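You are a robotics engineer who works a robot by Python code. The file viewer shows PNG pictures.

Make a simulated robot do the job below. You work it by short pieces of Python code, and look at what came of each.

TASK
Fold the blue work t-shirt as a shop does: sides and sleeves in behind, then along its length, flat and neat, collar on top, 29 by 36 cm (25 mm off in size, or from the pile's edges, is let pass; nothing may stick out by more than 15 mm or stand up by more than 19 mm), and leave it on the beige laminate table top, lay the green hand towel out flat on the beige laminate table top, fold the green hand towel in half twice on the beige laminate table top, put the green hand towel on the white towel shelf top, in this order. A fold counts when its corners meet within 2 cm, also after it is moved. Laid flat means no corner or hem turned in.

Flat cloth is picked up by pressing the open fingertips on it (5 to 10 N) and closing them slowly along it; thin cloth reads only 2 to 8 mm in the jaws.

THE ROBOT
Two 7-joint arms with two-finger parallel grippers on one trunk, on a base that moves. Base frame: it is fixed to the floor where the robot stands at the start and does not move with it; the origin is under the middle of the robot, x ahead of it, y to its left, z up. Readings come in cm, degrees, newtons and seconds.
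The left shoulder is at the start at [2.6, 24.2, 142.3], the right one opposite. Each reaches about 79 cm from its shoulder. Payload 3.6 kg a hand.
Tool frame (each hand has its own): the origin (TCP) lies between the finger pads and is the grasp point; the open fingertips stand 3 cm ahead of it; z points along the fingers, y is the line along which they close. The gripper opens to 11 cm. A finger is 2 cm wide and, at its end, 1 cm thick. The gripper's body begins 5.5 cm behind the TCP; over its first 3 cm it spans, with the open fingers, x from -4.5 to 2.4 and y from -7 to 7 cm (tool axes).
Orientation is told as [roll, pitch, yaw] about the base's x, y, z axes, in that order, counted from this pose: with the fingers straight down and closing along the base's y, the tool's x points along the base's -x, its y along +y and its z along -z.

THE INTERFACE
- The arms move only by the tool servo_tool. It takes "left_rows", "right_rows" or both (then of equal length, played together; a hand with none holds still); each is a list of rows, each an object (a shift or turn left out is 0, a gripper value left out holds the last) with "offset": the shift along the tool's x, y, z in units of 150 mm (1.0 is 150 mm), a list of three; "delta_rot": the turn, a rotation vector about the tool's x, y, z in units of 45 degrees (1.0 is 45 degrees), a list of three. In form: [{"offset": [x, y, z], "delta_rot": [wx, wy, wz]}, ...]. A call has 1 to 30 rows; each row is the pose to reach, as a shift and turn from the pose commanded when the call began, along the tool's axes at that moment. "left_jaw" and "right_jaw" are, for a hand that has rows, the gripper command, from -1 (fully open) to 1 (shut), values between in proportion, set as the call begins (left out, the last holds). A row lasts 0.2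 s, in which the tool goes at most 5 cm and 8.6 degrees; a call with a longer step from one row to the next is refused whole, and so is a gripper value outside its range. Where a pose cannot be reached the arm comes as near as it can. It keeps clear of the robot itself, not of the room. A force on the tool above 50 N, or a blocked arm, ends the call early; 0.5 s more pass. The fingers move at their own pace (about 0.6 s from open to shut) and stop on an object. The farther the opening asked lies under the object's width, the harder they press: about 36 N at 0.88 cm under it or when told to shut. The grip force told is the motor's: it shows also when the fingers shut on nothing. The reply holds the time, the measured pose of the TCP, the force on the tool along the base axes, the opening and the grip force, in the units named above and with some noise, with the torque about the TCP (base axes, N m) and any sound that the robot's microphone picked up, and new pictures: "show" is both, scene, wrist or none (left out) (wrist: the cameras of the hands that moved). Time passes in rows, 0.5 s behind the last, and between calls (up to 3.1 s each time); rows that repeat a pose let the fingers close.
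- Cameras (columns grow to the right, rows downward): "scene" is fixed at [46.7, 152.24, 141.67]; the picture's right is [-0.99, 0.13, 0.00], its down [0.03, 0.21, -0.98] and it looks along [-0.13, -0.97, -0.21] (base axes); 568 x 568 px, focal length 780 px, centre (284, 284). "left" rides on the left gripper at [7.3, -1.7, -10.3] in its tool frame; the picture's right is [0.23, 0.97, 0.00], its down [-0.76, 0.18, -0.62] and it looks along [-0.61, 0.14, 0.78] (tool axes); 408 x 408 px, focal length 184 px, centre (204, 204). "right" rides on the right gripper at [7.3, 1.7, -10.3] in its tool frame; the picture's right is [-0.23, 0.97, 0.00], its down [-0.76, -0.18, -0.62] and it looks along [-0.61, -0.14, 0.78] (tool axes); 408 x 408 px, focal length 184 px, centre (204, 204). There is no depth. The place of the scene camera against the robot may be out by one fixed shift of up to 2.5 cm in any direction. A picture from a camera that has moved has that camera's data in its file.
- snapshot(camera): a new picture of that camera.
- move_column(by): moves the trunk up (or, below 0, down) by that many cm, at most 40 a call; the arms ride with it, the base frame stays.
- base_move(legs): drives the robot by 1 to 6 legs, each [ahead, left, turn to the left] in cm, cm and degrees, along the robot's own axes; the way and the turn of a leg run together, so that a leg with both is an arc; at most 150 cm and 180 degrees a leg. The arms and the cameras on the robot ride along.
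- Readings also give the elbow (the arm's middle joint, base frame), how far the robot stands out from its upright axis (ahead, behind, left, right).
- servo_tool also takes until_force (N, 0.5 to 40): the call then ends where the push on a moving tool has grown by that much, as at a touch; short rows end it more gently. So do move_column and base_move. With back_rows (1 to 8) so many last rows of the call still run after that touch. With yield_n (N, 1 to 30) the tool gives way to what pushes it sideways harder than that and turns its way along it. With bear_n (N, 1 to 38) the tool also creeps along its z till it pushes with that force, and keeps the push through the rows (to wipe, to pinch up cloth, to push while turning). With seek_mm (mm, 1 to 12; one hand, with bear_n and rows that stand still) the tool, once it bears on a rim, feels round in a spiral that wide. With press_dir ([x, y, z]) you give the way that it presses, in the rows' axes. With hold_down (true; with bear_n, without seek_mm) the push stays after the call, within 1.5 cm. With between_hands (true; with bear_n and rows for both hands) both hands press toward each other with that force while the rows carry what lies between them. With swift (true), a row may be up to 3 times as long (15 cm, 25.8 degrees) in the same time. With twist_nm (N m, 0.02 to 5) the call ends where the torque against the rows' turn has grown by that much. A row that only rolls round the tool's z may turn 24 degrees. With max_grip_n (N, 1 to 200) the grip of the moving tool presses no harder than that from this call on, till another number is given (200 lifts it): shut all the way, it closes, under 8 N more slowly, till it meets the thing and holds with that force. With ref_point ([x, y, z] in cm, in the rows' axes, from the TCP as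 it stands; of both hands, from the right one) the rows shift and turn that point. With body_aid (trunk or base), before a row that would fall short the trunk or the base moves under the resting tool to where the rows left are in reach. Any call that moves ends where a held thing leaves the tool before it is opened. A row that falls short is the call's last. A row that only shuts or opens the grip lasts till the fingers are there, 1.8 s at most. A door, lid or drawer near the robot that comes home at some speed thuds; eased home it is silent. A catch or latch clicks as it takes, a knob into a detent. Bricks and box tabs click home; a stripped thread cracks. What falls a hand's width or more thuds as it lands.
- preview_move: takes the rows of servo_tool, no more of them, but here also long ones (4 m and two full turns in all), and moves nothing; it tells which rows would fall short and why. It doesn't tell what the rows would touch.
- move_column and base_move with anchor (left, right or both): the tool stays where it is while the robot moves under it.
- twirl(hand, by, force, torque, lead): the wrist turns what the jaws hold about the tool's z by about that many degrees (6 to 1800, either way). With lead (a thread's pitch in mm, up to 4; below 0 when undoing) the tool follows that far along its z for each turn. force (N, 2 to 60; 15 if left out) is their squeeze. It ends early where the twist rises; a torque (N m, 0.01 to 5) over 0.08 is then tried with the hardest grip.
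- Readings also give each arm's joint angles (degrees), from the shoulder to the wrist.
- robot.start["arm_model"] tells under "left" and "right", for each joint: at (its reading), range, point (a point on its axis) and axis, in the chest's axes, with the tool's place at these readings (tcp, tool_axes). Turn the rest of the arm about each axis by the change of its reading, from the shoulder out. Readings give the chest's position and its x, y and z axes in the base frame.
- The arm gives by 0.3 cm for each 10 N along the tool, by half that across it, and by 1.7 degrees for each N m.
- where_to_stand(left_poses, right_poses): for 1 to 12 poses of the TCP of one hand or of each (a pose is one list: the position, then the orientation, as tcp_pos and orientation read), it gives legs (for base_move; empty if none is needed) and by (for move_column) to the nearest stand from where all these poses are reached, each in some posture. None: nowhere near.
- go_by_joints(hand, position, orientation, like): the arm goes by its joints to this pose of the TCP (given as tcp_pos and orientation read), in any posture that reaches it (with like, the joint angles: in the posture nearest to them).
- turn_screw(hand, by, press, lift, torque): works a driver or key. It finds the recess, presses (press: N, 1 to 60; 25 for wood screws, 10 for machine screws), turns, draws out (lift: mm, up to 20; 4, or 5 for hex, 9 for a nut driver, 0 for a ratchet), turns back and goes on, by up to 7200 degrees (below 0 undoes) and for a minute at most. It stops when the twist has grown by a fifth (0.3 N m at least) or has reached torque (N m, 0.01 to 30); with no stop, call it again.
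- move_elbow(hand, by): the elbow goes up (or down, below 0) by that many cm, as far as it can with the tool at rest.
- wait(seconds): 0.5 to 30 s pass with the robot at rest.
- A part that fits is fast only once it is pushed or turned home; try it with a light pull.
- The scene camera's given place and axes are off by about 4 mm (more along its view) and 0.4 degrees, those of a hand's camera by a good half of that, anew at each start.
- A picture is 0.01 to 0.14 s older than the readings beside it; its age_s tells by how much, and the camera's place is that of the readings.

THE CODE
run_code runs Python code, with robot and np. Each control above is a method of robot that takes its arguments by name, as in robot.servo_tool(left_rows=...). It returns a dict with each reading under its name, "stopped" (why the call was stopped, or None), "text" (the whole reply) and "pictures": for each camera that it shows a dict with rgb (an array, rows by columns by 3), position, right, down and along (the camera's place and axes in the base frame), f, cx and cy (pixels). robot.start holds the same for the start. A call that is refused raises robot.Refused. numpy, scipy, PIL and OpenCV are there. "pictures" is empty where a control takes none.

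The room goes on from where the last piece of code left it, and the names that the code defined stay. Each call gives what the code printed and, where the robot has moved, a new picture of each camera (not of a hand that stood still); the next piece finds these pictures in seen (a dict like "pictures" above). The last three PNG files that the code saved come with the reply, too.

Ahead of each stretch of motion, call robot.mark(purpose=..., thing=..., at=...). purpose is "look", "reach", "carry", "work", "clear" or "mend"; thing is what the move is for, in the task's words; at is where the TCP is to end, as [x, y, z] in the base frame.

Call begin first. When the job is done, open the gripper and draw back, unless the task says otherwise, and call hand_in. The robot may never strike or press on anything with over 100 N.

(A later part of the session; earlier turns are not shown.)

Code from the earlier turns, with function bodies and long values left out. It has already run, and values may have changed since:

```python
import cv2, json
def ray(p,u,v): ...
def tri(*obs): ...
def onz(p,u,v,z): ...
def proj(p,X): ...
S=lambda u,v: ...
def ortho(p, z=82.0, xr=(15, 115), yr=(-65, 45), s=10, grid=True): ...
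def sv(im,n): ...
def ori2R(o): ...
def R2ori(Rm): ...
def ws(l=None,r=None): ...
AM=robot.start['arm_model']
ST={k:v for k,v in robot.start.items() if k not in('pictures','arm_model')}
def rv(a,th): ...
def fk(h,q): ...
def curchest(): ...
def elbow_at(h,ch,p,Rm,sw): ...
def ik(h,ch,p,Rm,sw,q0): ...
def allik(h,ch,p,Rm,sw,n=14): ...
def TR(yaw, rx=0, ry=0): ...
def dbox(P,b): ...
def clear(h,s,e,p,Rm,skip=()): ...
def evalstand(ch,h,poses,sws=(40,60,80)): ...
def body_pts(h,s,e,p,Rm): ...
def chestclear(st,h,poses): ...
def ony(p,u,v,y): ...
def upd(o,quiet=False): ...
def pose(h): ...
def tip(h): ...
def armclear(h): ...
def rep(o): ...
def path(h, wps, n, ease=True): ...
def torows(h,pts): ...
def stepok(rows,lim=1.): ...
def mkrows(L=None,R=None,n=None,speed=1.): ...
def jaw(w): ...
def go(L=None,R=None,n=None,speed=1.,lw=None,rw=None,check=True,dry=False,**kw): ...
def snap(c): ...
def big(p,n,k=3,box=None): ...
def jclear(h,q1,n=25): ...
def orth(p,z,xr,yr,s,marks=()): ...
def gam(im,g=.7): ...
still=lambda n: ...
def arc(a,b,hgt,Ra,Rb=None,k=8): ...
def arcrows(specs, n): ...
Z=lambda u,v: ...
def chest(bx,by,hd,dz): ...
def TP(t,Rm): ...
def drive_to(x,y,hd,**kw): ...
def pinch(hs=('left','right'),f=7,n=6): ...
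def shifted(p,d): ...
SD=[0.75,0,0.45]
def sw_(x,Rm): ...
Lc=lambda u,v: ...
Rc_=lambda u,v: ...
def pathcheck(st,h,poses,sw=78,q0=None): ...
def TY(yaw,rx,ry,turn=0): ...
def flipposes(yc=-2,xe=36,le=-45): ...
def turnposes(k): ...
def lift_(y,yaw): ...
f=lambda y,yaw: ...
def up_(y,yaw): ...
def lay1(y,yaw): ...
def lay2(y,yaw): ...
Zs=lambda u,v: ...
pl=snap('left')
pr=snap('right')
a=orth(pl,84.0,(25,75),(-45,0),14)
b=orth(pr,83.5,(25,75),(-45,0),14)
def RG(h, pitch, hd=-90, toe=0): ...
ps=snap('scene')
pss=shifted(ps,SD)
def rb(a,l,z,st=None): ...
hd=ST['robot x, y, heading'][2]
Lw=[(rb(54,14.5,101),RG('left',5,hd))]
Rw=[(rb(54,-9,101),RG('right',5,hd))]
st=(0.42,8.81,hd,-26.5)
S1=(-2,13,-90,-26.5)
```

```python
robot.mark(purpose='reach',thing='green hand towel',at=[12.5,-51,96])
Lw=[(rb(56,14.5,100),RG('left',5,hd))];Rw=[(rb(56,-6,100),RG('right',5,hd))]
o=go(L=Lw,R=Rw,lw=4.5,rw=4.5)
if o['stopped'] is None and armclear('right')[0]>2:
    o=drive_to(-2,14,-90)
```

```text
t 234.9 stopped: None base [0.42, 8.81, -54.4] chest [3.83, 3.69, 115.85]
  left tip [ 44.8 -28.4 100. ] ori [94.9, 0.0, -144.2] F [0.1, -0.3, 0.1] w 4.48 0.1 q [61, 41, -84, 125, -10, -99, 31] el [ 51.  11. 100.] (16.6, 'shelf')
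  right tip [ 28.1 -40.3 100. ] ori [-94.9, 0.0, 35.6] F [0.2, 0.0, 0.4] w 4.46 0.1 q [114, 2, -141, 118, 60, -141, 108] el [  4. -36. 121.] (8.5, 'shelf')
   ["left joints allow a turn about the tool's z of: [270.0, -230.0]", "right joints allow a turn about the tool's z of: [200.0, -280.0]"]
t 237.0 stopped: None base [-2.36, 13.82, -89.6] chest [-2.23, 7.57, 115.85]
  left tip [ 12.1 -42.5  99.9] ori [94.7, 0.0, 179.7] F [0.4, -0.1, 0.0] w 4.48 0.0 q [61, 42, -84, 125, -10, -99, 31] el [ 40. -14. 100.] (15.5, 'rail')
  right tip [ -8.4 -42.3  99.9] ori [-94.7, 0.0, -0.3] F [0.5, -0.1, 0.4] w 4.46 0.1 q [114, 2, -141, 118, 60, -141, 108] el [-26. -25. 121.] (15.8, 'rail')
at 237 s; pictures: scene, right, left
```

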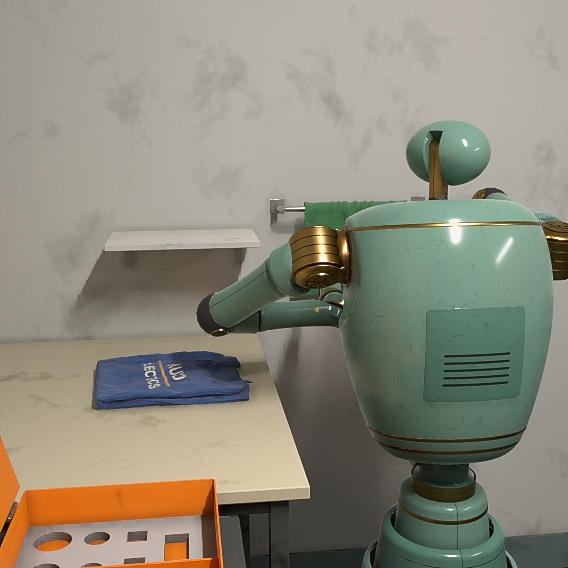

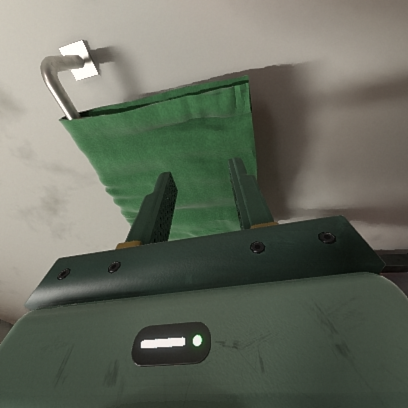

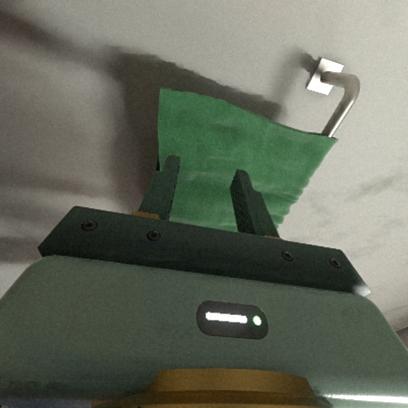

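```python
pl=snap('left');pr=snap('right');PL1,PR1=pl,pr
def up_(p,box,k,rot):
    im=p['rgb'][box[1]:box[3],box[0]:box[2]];im=cv2.resize(im,None,fx=k,fy=k,interpolation=cv2.INTER_CUBIC)
    return (255*(im/255.)**.7).astype(np.uint8)
sv(up_(pl,(130,60,350,240),5,0),'l');sv(up_(pr,(50,60,290,240),5,0),'r')
print(pl['position'],pr['position'])
```

```text
[ 19.5 -29.5  97.1] [-15.7 -29.1  97.1]
at 237 s; pictures: l.png, r.png
```

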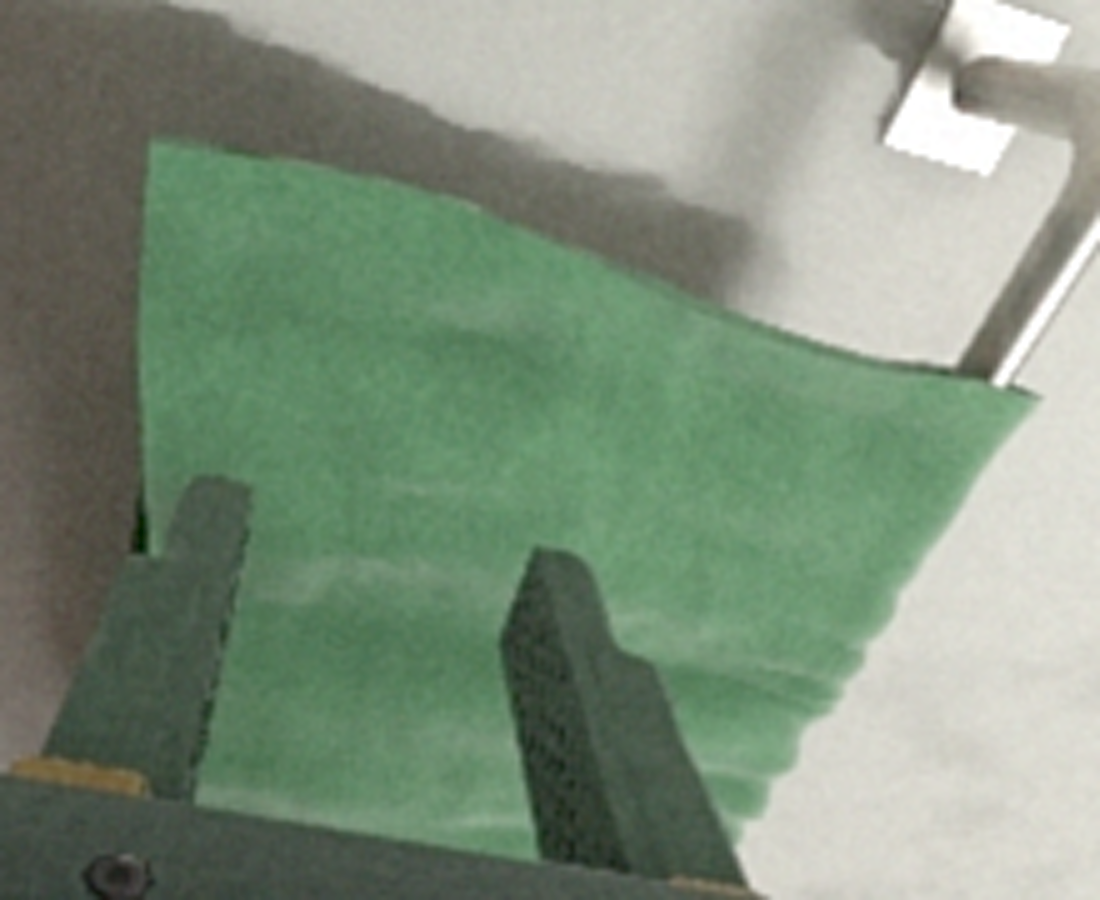

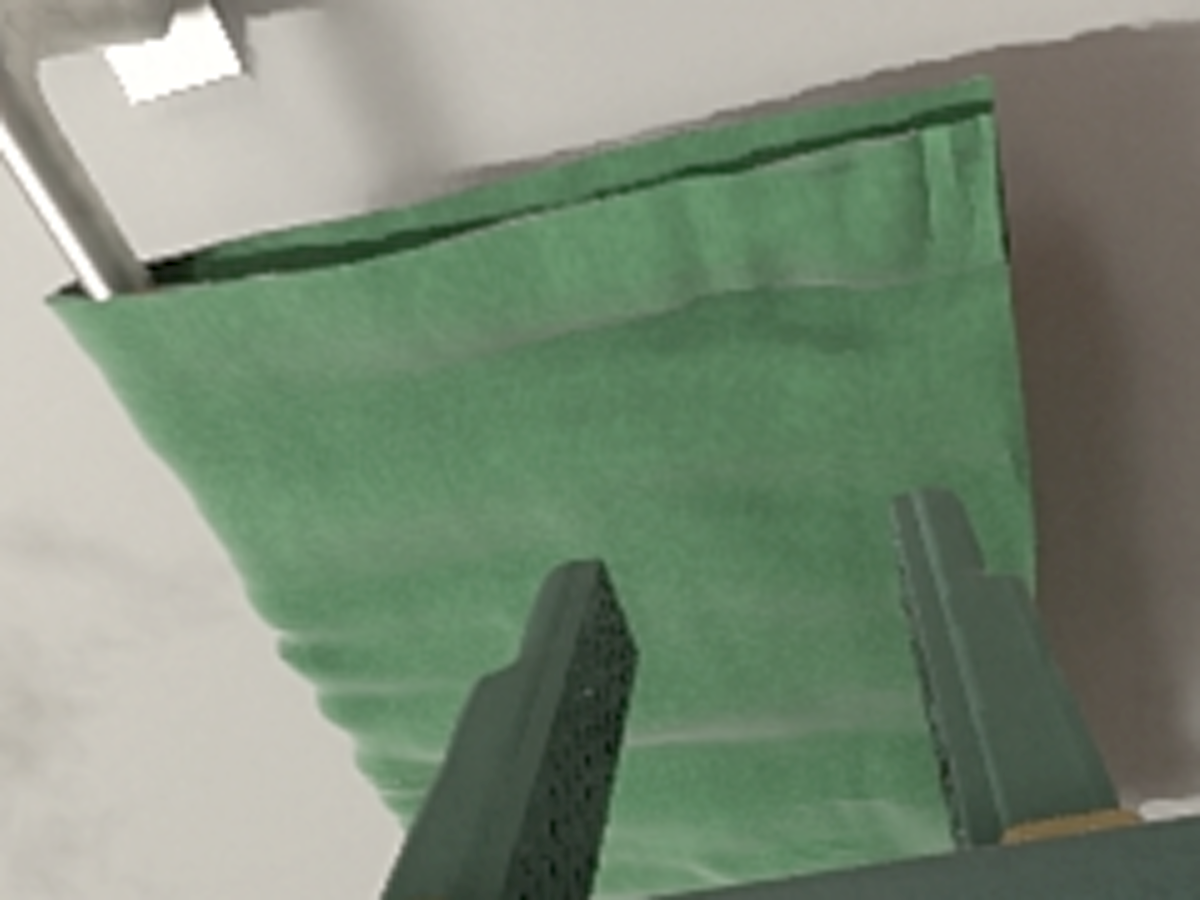

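```python
def pc2(h,poses,sw,st=None,skip=('rail',)):
    ch=curchest() if st is None else chest(*st);q=np.array(ST[h+'_joint angles']);s=ch[0]+ch[1]@np.array(AM[h]['point'][1]);out=[]
    for p,Rm in poses:
        e,d=elbow_at(h,ch,p,Rm,sw)
        if e is None: out.append(('far',round(d)));continue
        r=ik(h,ch,p,Rm,sw,q);q=r[0];rg=np.array(AM[h]['range']);m=np.minimum(q-rg[:,0],rg[:,1]-q);c=clear(h,s,e,p,Rm,skip)
        out.append((round(d),f'j{m.argmin()+1}:{m.min():.0f}',f'{c[1][0]}{c[0]:.0f}',e.round().astype(int).tolist()))
    return out
def swiv(h):
    ch=curchest();p,Rm=pose(h)
    return min((np.linalg.norm(elbow_at(h,ch,p,Rm,sw)[0]-ST[h+'_elbow']),sw) for sw in range(0,180,2))[1]
print(swiv('left'),swiv('right'))
print('FL',ony(PL1,160,88,-52.5),'FR',ony(PR1,248,83,-52.5),'BR',ony(PR1,248,75,-55.5))
Lw=[([12.3,-48.5,91],RG('left',48))];Rw=[([-10.2,-48.5,91],RG('right',48))]
for h,w in(('left',Lw),('right',Rw)):
    for sw in (swiv(h),80,120): print(h,sw,pc2(h,[TP(*x) for x in path(h,w,5)],sw))
go(L=Lw,R=Rw,dry=True)
```

```text
106 44
FL [ 15.9 -52.5  95.1] FR [-12.7 -52.5  95. ] BR [-13.1 -55.5  94.7]
left 106 [(36, 'j4:26', 't10', [40, -14, 98]), (41, 'j4:39', 't6', [38, -13, 96]), (48, 'j2:53', 't3', [35, -14, 94]), (54, 'j2:44', 't1', [30, -14, 93]), (58, 'j2:35', 't2', [26, -15, 92])]
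left 80 [(36, 'j4:26', 't12', [38, -20, 107]), (41, 'j3:31', 't8', [36, -20, 104]), (48, 'j3:33', 't5', [34, -19, 100]), (54, 'j3:36', 't3', [30, -19, 97]), (58, 'j2:34', 't4', [25, -18, 95])]
left 120 [(36, 'j4:26', 't7', [39, -10, 94]), (41, 'j4:39', 't4', [37, -10, 93]), (48, 'j2:51', 't1', [34, -10, 91]), (54, 'j2:42', 't1', [30, -12, 91]), (58, 'j2:34', 't2', [25, -14, 91])]
right 44 [(39, 'j3:3', 'w25', [-25, -26, 118]), (44, 'j3:0', 'w22', [-25, -25, 113]), (50, 'j3:0', 'w19', [-24, -25, 107]), (55, 'j3:0', 'w15', [-23, -22, 102]), (59, 'j3:0', 'w13', [-21, -19, 97])]
right 80 [(39, 'j3:29', 'w25', [-34, -23, 107]), (44, 'j3:28', 'w22', [-34, -23, 104]), (50, 'j3:29', 'w19', [-32, -21, 100]), (55, 'j2:31', 'w15', [-28, -20, 97]), (59, 'j2:22', 'w13', [-23, -18, 95])]
right 120 [(39, 'j4:33', 'w25', [-37, -15, 94]), (44, 'j4:46', 'w22', [-36, -14, 93]), (50, 'j2:41', 'w19', [-33, -14, 92]), (55, 'j2:33', 'w15', [-29, -14, 91]), (59, 'j2:23', 'w13', [-23, -15, 92])]
PREVIEW: 7 every row is in reach
at 237 s; pictures: scene
```

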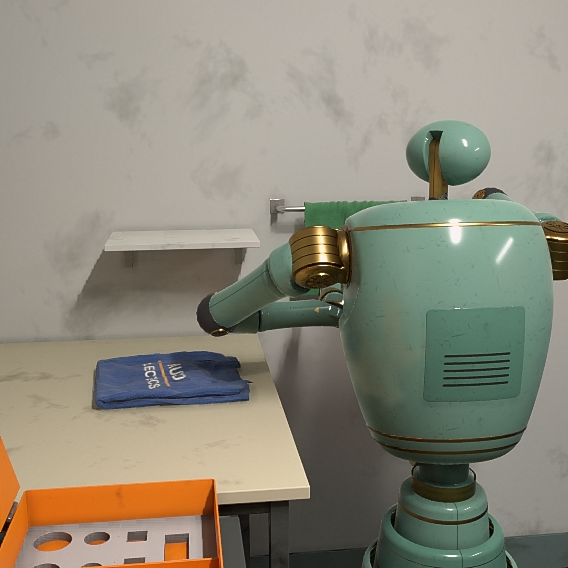

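```python
o=upd(robot.move_elbow(hand='left',by=11));print(swiv('left'))
Lw=[([12.6,-48.5,91.5],RG('left',46))];Rw=[([-9.9,-48.5,91.5],RG('right',46))]
r=pc2('left',[TP(*x) for x in path('left',Lw,5)],swiv('left'));print(r)
o=go(L=Lw,R=Rw,n=9)
print(swiv('left'),swiv('right'))
pl=snap('left');pr=snap('right');PL2,PR2=pl,pr
sv(up_(pl,(110,40,330,220),5,0),'l');sv(up_(pr,(80,40,300,220),5,0),'r')
```

```text
t 238.4 stopped: None base [-2.36, 13.83, -89.6] chest [-2.31, 7.7, 115.96]
  left tip [ 12.  -42.4 100. ] ori [94.9, 0.2, 179.8] F [-0.1, -0.4, 0.1] w 4.48 0.2 q [93, 36, -120, 125, 13, -120, 64] el [ 38. -21. 111.] (12.6, 'shelf')
  right tip [ -8.5 -42.2 100. ] ori [-94.8, -0.1, -0.4] F [0.3, -0.1, 0.3] w 4.46 0.1 q [114, 2, -141, 117, 60, -141, 108] el [-26. -25. 121.] (15.8, 'rail')
76
[(36, 'j4:26', 't12', [37, -20, 109]), (41, 'j3:27', 't8', [36, -20, 105]), (47, 'j3:29', 't5', [34, -20, 102]), (53, 'j3:32', 't4', [30, -19, 99]), (57, 'j3:33', 't4', [26, -19, 97])]
t 240.8 stopped: None base [-2.36, 13.83, -89.6] chest [-2.31, 7.6, 115.79]
  left tip [ 12.5 -48.6  91.4] ori [135.7, -0.2, 179.9] F [-0.2, -0.4, 0.2] w 4.48 0.0 q [66, 13, -118, 53, -18, -130, 103] el [ 26. -19.  97.] (11.0, 'rail')
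  right tip [ -9.9 -48.6  91.5] ori [-136.1, -0.1, 0.0] F [0.3, 0.0, 0.4] w 4.46 0.1 q [70, -3, -136, 42, 8, -138, 111] el [-23. -20.  98.] (10.9, 'rail')
   ["left joints allow a turn about the tool's z of: [300.0, -80.0]", "right joints allow a turn about the tool's z of: [70.0, -290.0]"]
72 58
at 241 s; pictures: scene, right, left, l.png, r.png
```

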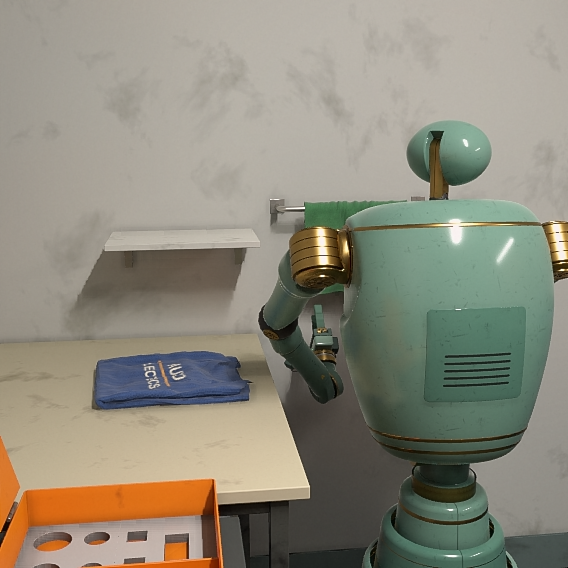

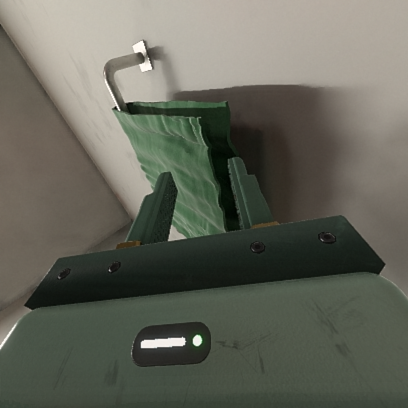

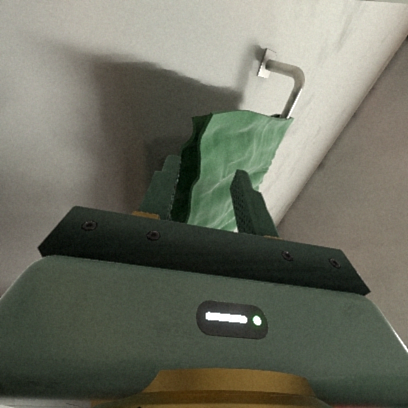

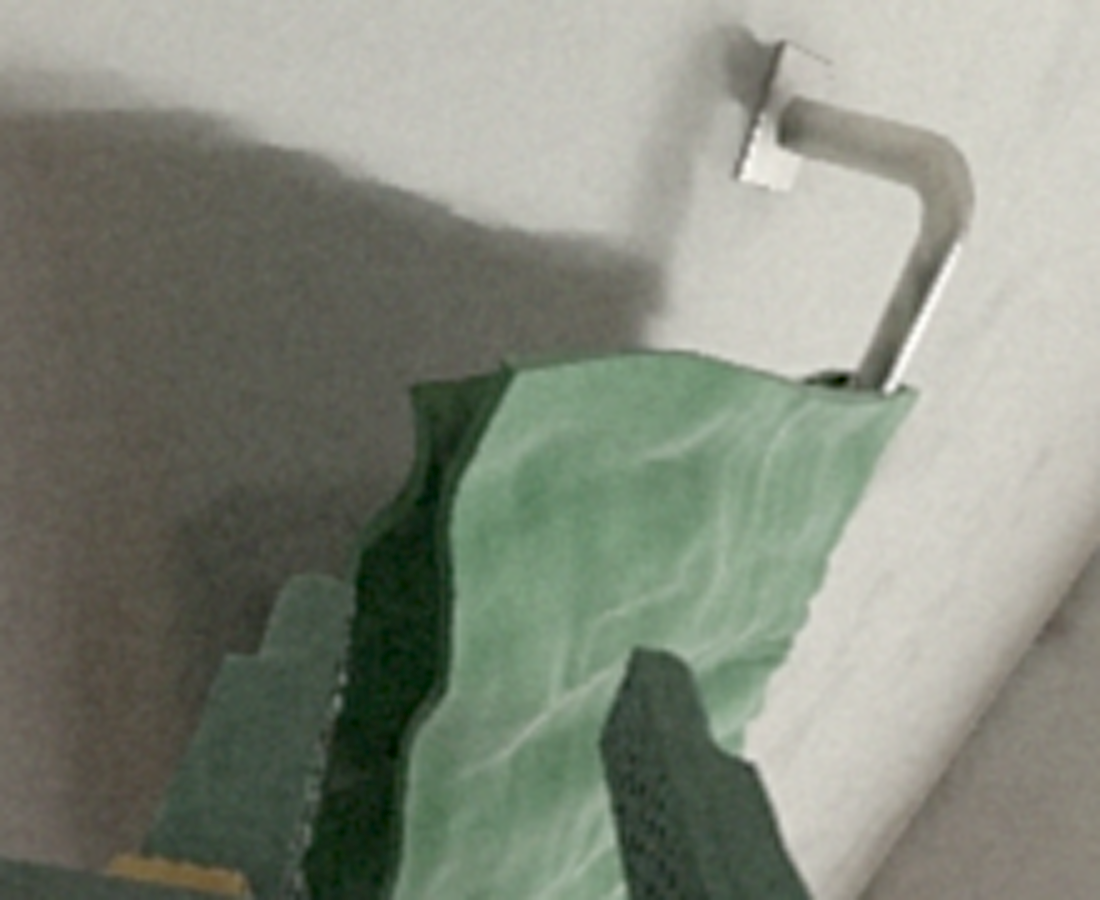

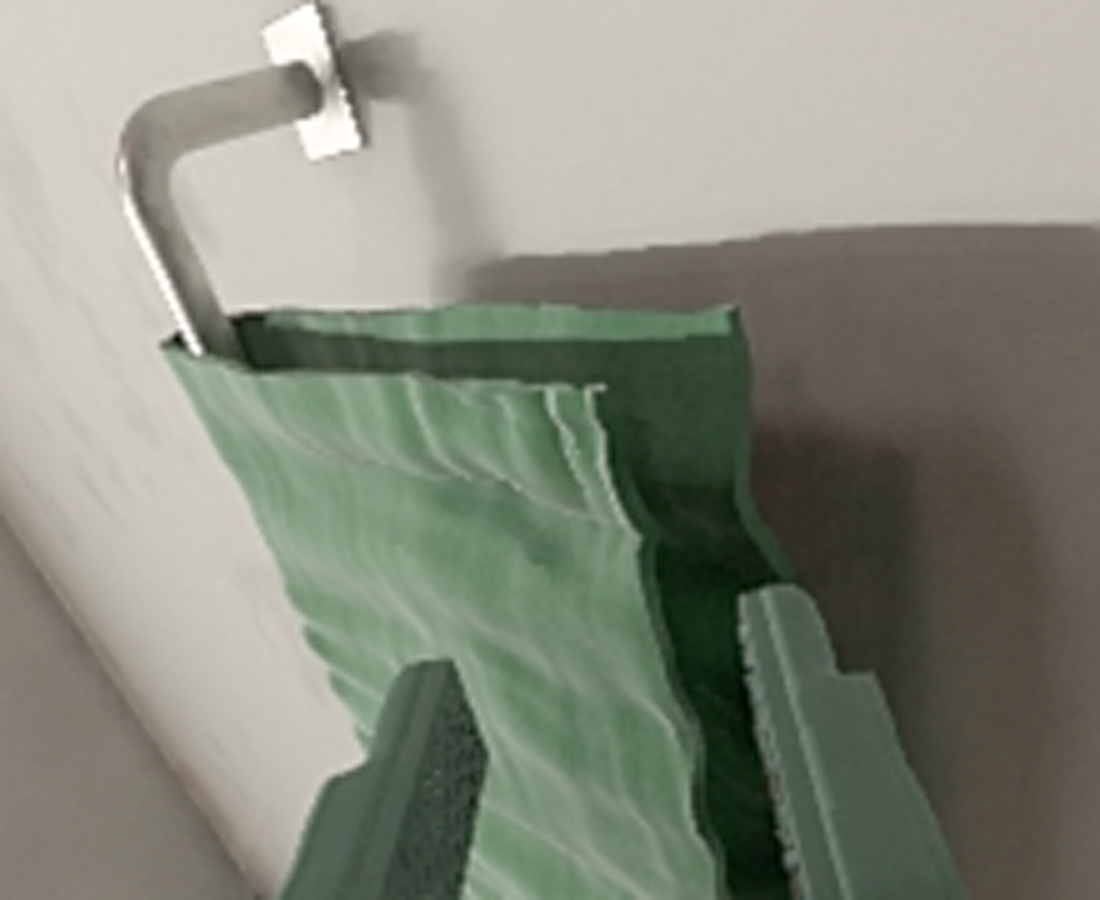

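```python
def onzp(p,u,v,z):
    o,d=ray(p,u,v);return (o+d*(z-o[2])/d[2]).round(1)
FL=tri((PL1,130+150/5,60+140/5),(PL2,110+505/5,40+364/5));FR=tri((PR1,50+995/5,60+117/5),(PR2,80+604/5,40+387/5));BR=tri((PR1,50+990/5,60+76/5),(PR2,80+738/5,40+307/5))
print(FL,FR,BR)
print('left front',[onzp(PL2,110+u/5,40+v/5,FL[0][2]).tolist() for u,v in[(505,364),(452,480),(440,560),(440,690),(405,740),(395,890)]])
print('left back',[onzp(PL2,110+u/5,40+v/5,FL[0][2]).tolist() for u,v in[(412,387),(415,470),(358,540),(305,850)]])
print('right front',[onzp(PR2,80+u/5,40+v/5,FR[0][2]).tolist() for u,v in[(604,387),(618,460),(650,540),(660,620),(700,730),(720,890)]])
print('right back',[onzp(PR2,80+u/5,40+v/5,BR[0][2]).tolist() for u,v in[(738,307),(750,400),(745,500),(790,570)]])
```

```text
(array([ 16. , -52.4,  95.1]), [0.13, 0.13]) (array([-12.8, -52.6,  94.9]), [0.18, 0.18]) (array([-13.2, -56.2,  94.6]), [0.15, 0.15])
left front [[16.1, -52.5, 95.1], [13.7, -53.1, 95.1], [12.0, -53.0, 95.1], [9.2, -52.1, 95.1], [7.4, -52.8, 95.1], [3.0, -51.9, 95.1]]
left back [[15.0, -54.7, 95.1], [13.5, -54.2, 95.1], [11.3, -55.5, 95.1], [1.6, -55.6, 95.1]]
right front [[-13.0, -52.6, 94.9], [-11.7, -52.5, 94.9], [-9.9, -52.9, 94.9], [-8.1, -52.6, 94.9], [-4.8, -53.1, 94.9], [0.2, -52.6, 94.9]]
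right back [[-13.3, -56.2, 94.6], [-11.5, -56.1, 94.6], [-9.6, -55.5, 94.6], [-7.4, -56.7, 94.6]]
at 241 s; pictures: none, as the robot has not moved
```

```python
GL,GR=RG('left',46),RG('right',46)
o=go(L=[([12.2,-50.7,94.6],GL),([12.2,-52.5,97.1],GL)],R=[([-9.2,-50.9,94.5],GR),([-9.2,-52.8,97.0],GR)],n=6)
pl=snap('left');pr=snap('right')
sv(up_(pl,(110,60,330,240),5,0),'l');sv(up_(pr,(80,60,300,240),5,0),'r')
```

```text
t 242.4 stopped: None base [-2.36, 13.83, -89.6] chest [-2.34, 7.61, 115.81]
  left tip [ 12.2 -52.4  97.2] ori [136.2, -0.2, 179.9] F [0.0, -0.2, 0.2] w 4.48 0.0 q [75, 14, -120, 56, -17, -124, 98] el [ 27. -22. 101.] (4.2, 'rail')
  right tip [ -9.2 -52.8  97. ] ori [-136.0, -0.1, 0.1] F [-0.1, 0.3, 0.3] w 4.46 0.0 q [75, -1, -127, 44, -6, -124, 99] el [-24. -22. 101.] (4.1, 'rail')
   ["left joints allow a turn about the tool's z of: [290.0, -80.0]", "right joints allow a turn about the tool's z of: [80.0, -280.0]"]
at 243 s; pictures: scene, right, left, l.png, r.png
```

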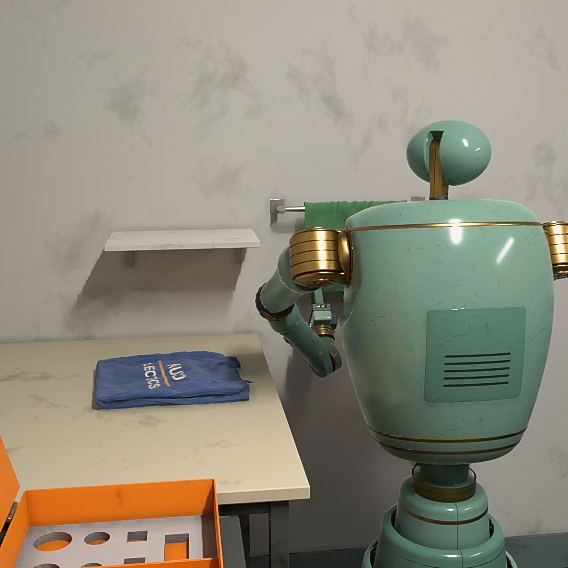

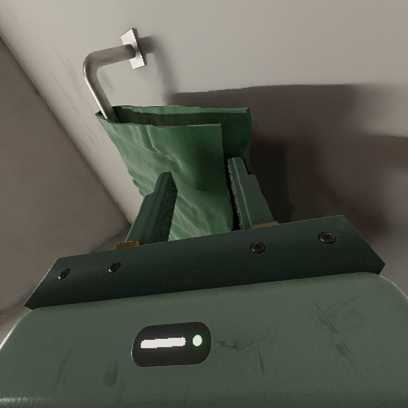

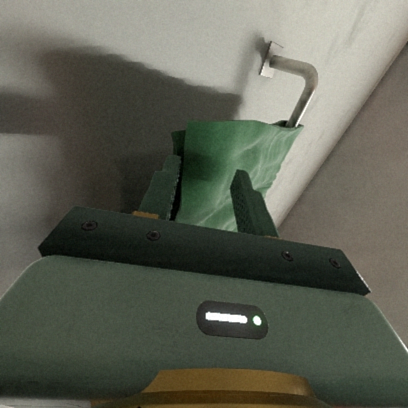

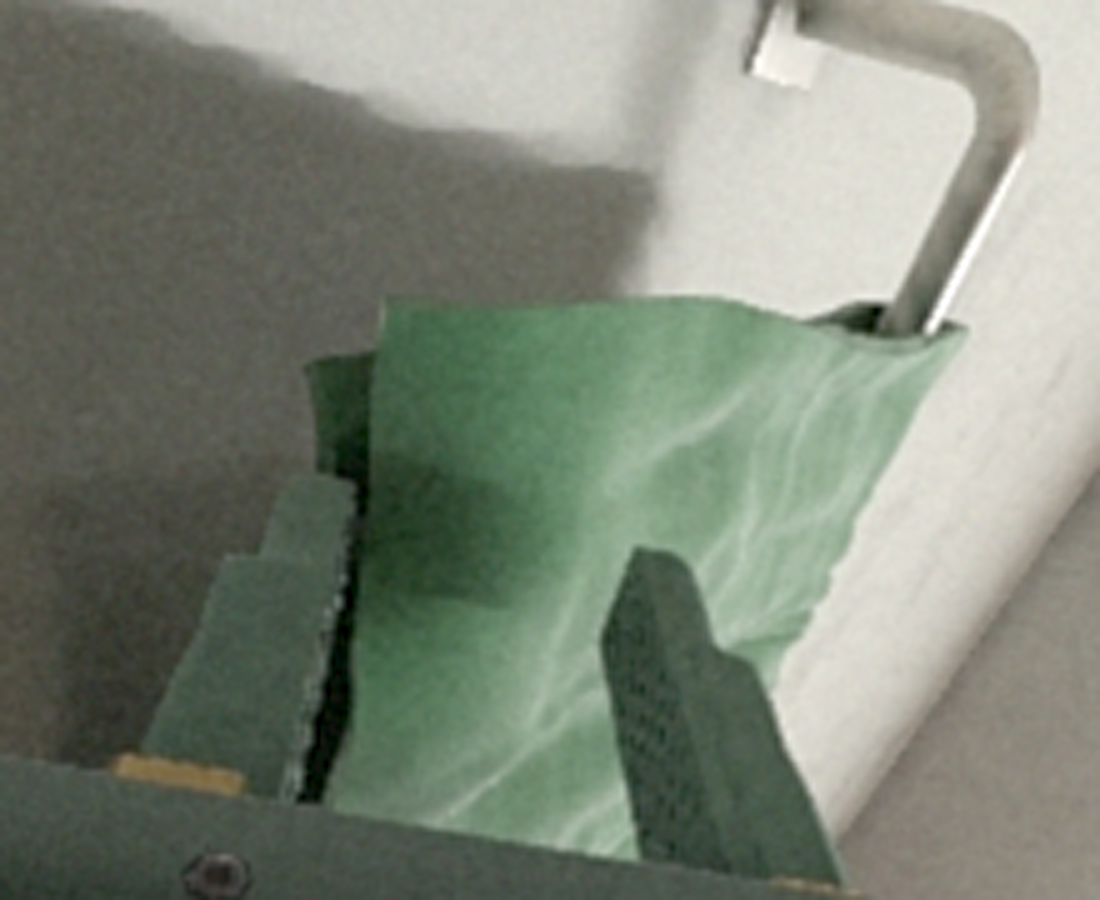

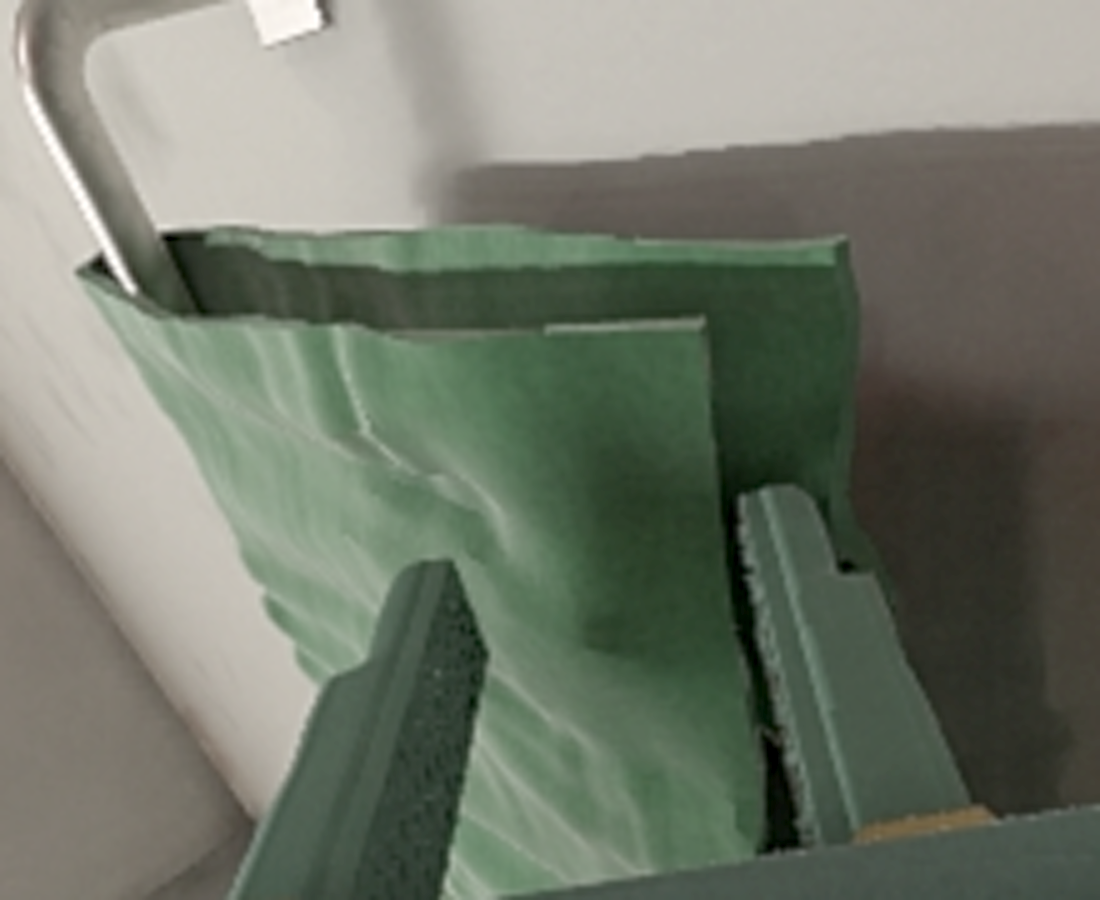

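```python
o=go(L=[([12.2,-54.3,99.5],GL)],R=[([-9.2,-54.4,99.3],GR)],n=3)
pl0=snap('left');pr0=snap('right')
nl=np.array([0,-.72,-.695])
o=go(L=[(tip('left')+1.7*nl,GL)],R=[(tip('right')+1.7*nl,GR)],n=4,lw=0,rw=0,max_grip_n=7.5)
pl=snap('left');pr=snap('right')
sv(np.vstack([np.hstack([up_(a,(110,60,330,240),3,0),up_(b,(80,60,300,240),3,0)]) for a,b in((pl0,pr0),(pl,pr))]),'c')
```

```text
t 244.2 stopped: None base [-2.36, 13.83, -89.6] chest [-2.33, 7.62, 115.81]
  left tip [ 12.2 -54.3  99.5] ori [136.2, 0.2, -179.7] F [0.0, 0.0, 0.2] w 4.48 0.2 q [78, 13, -120, 56, -17, -120, 96] el [ 26. -22. 103.] (1.5, 'rail')
  right tip [ -9.1 -54.4  99.4] ori [-136.0, 0.3, 0.2] F [0.5, 0.3, 0.2] w 4.46 0.1 q [77, 0, -125, 45, -10, -119, 95] el [-24. -22. 102.] (1.4, 'rail')
   ["left joints allow a turn about the tool's z of: [280.0, -90.0]", "right joints allow a turn about the tool's z of: [90.0, -280.0]"]
t 246.7 stopped: None base [-2.36, 13.83, -89.6] chest [-2.33, 7.62, 115.81]
  left tip [ 12.2 -55.5  98.2] ori [135.7, 0.0, 179.9] F [0.0, -0.2, 0.4] w 1.78 0.2 q [76, 10, -121, 48, -18, -117, 99] el [ 25. -22. 102.] (1.3, 'rail')
  right tip [ -9.1 -55.6  98.2] ori [-136.0, -0.1, -0.3] F [0.2, -0.2, 0.4] w 1.81 0.0 q [74, -5, -126, 32, -11, -114, 98] el [-21. -21. 100.] (1.2, 'rail')
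   ["left joints allow a turn about the tool's z of: [280.0, -80.0]", "right joints allow a turn about the tool's z of: [80.0, -270.0]"]
at 247 s; pictures: scene, right, left, c.png
```

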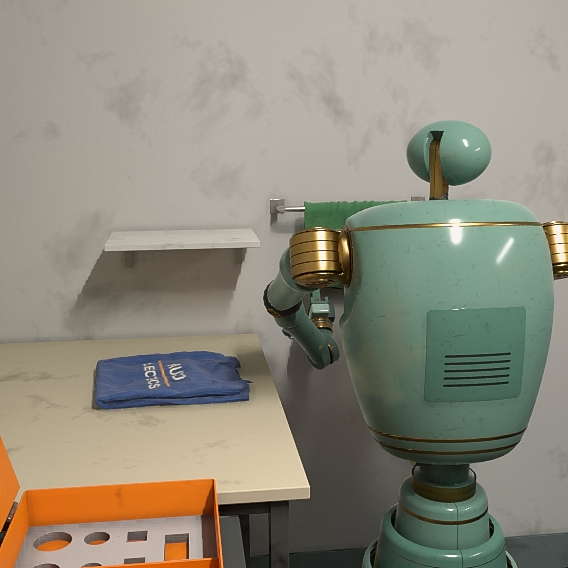

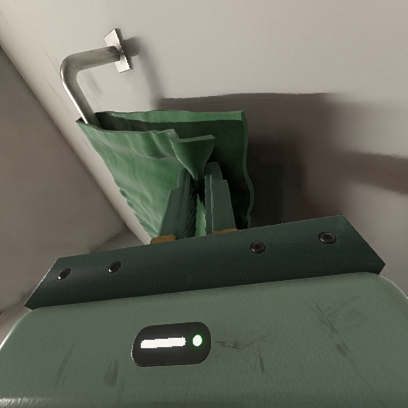

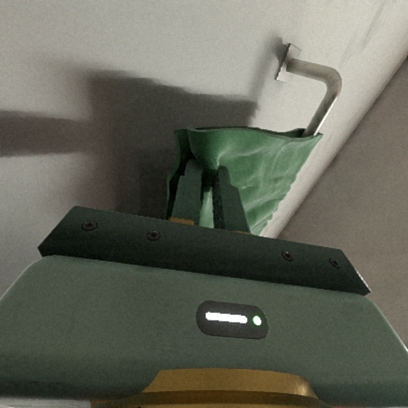

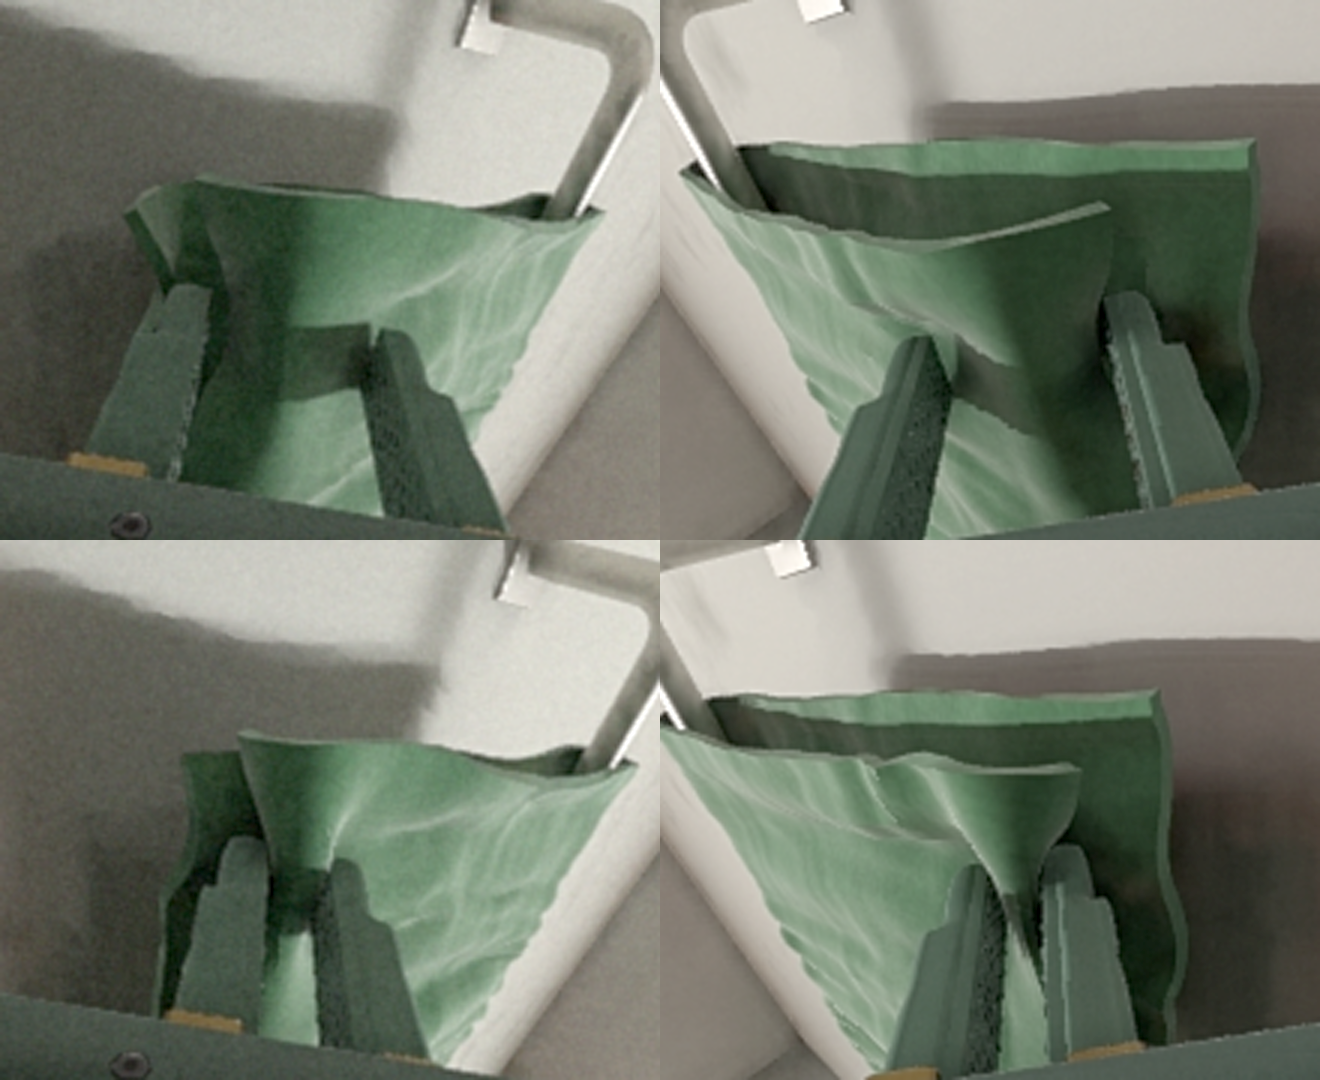

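```python
o=upd(robot.servo_tool(left_rows=still(1),right_rows=still(1),left_jaw=1,right_jaw=1,max_grip_n=20))
pl=snap('left');pr=snap('right')
sv(up_(pl,(140,100,280,240),7,0),'l');sv(up_(pr,(130,100,270,240),7,0),'r')
```

```text
t 249.6 stopped: None base [-2.36, 13.83, -89.6] chest [-2.34, 7.62, 115.81]
  left tip [ 12.2 -55.5  98.2] ori [135.5, 0.0, 179.9] F [-0.1, -0.3, 0.7] w 0.57 18.7 q [76, 10, -121, 48, -18, -117, 98] el [ 25. -22. 102.] (1.2, 'rail')
  right tip [ -9.2 -55.6  98.1] ori [-135.8, -0.1, -0.2] F [0.3, 0.4, 0.7] w 0.51 18.7 q [74, -5, -126, 32, -11, -114, 98] el [-22. -21. 100.] (1.3, 'rail')
   ["left joints allow a turn about the tool's z of: [280.0, -80.0]", "right joints allow a turn about the tool's z of: [80.0, -270.0]"]
at 250 s; pictures: scene, left, l.png, r.png
```

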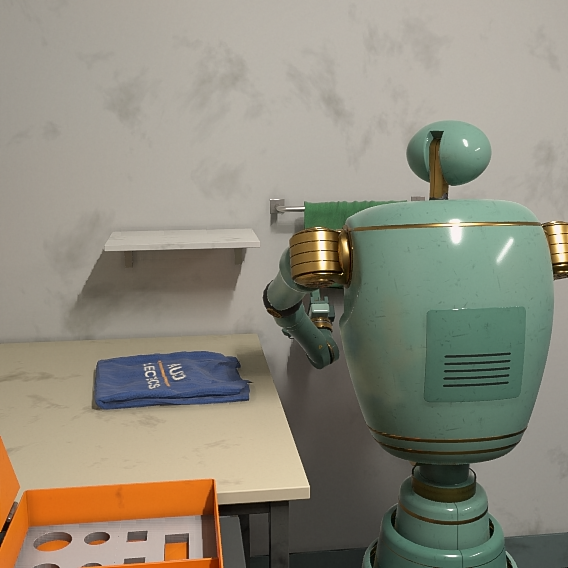

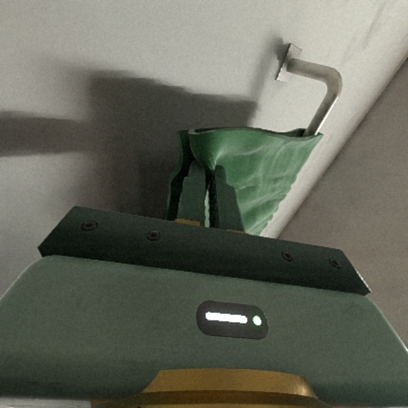

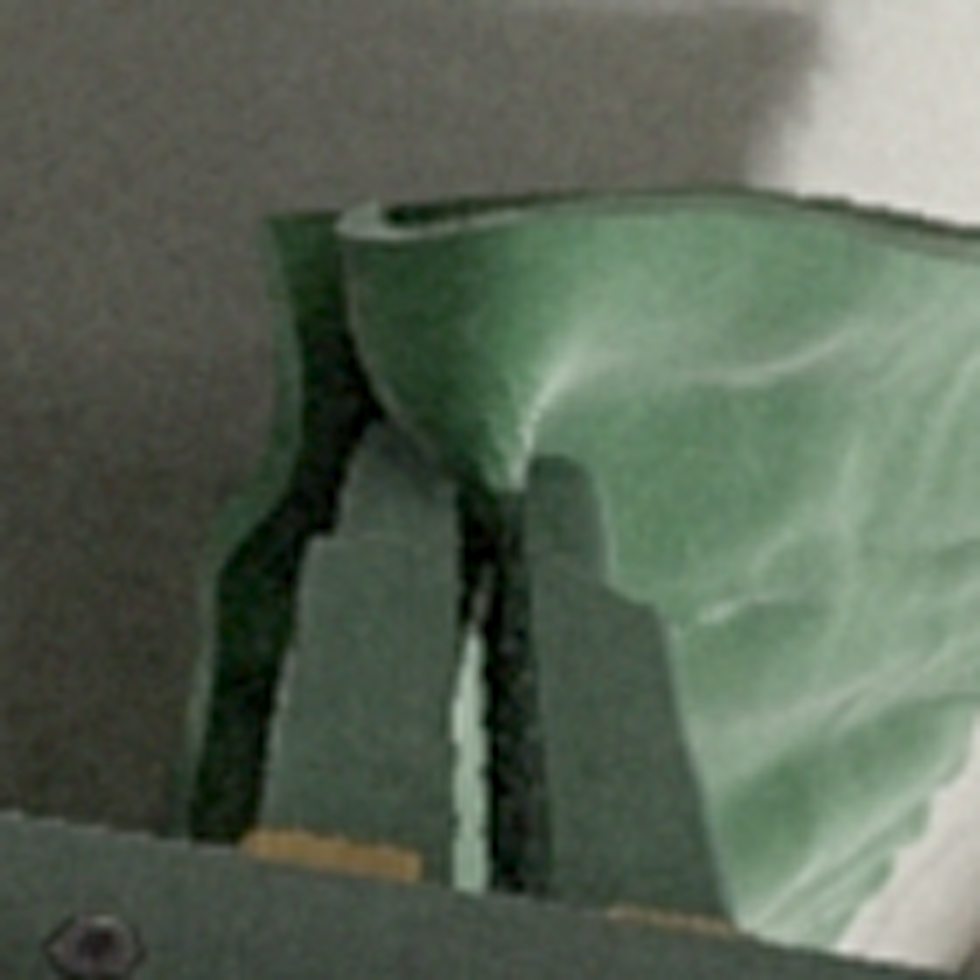

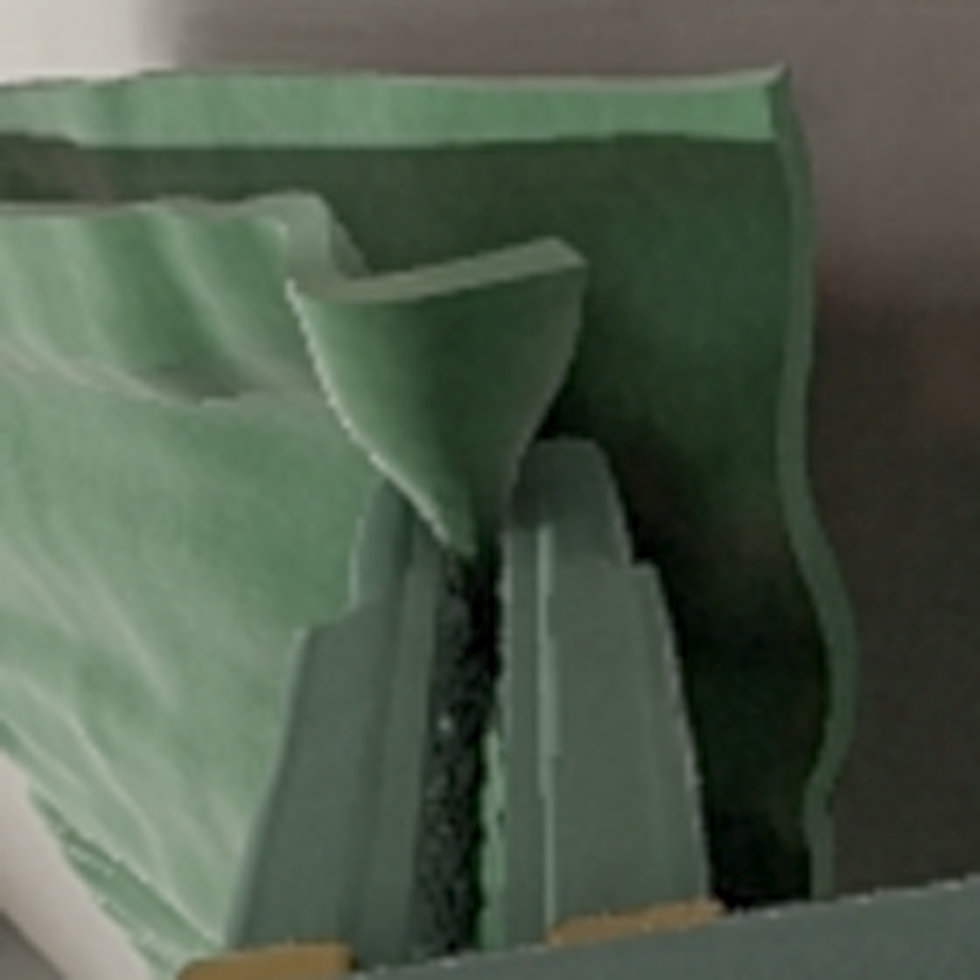

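```python
robot.mark(purpose='mend',thing='green hand towel',at=[12.2,-54,95])
o=go(L=[([12.2,-54.1,99.5],GL)],R=[([-9.2,-54.0,99.4],GR)],n=2,lw=6.5,rw=6.5,max_grip_n=200)
pl=snap('left');pr=snap('right')
sv(up_(pl,(110,60,330,240),5,0),'l');sv(up_(pr,(80,60,300,240),5,0),'r')
```

```text
t 250.8 stopped: None base [-2.36, 13.83, -89.6] chest [-2.32, 7.62, 115.81]
  left tip [ 12.3 -54.1  99.5] ori [136.3, -0.2, 179.9] F [-0.2, -0.3, 0.2] w 6.53 0.0 q [78, 14, -120, 57, -18, -120, 96] el [ 27. -22. 102.] (1.6, 'rail')
  right tip [ -9.2 -54.   99.4] ori [-136.3, 0.0, -0.2] F [0.3, -0.2, 0.2] w 6.48 0.0 q [77, 1, -124, 46, -11, -120, 94] el [-24. -22. 102.] (1.7, 'rail')
   ["left joints allow a turn about the tool's z of: [280.0, -90.0]", "right joints allow a turn about the tool's z of: [90.0, -280.0]"]
at 251 s; pictures: scene, right, left, l.png, r.png
```

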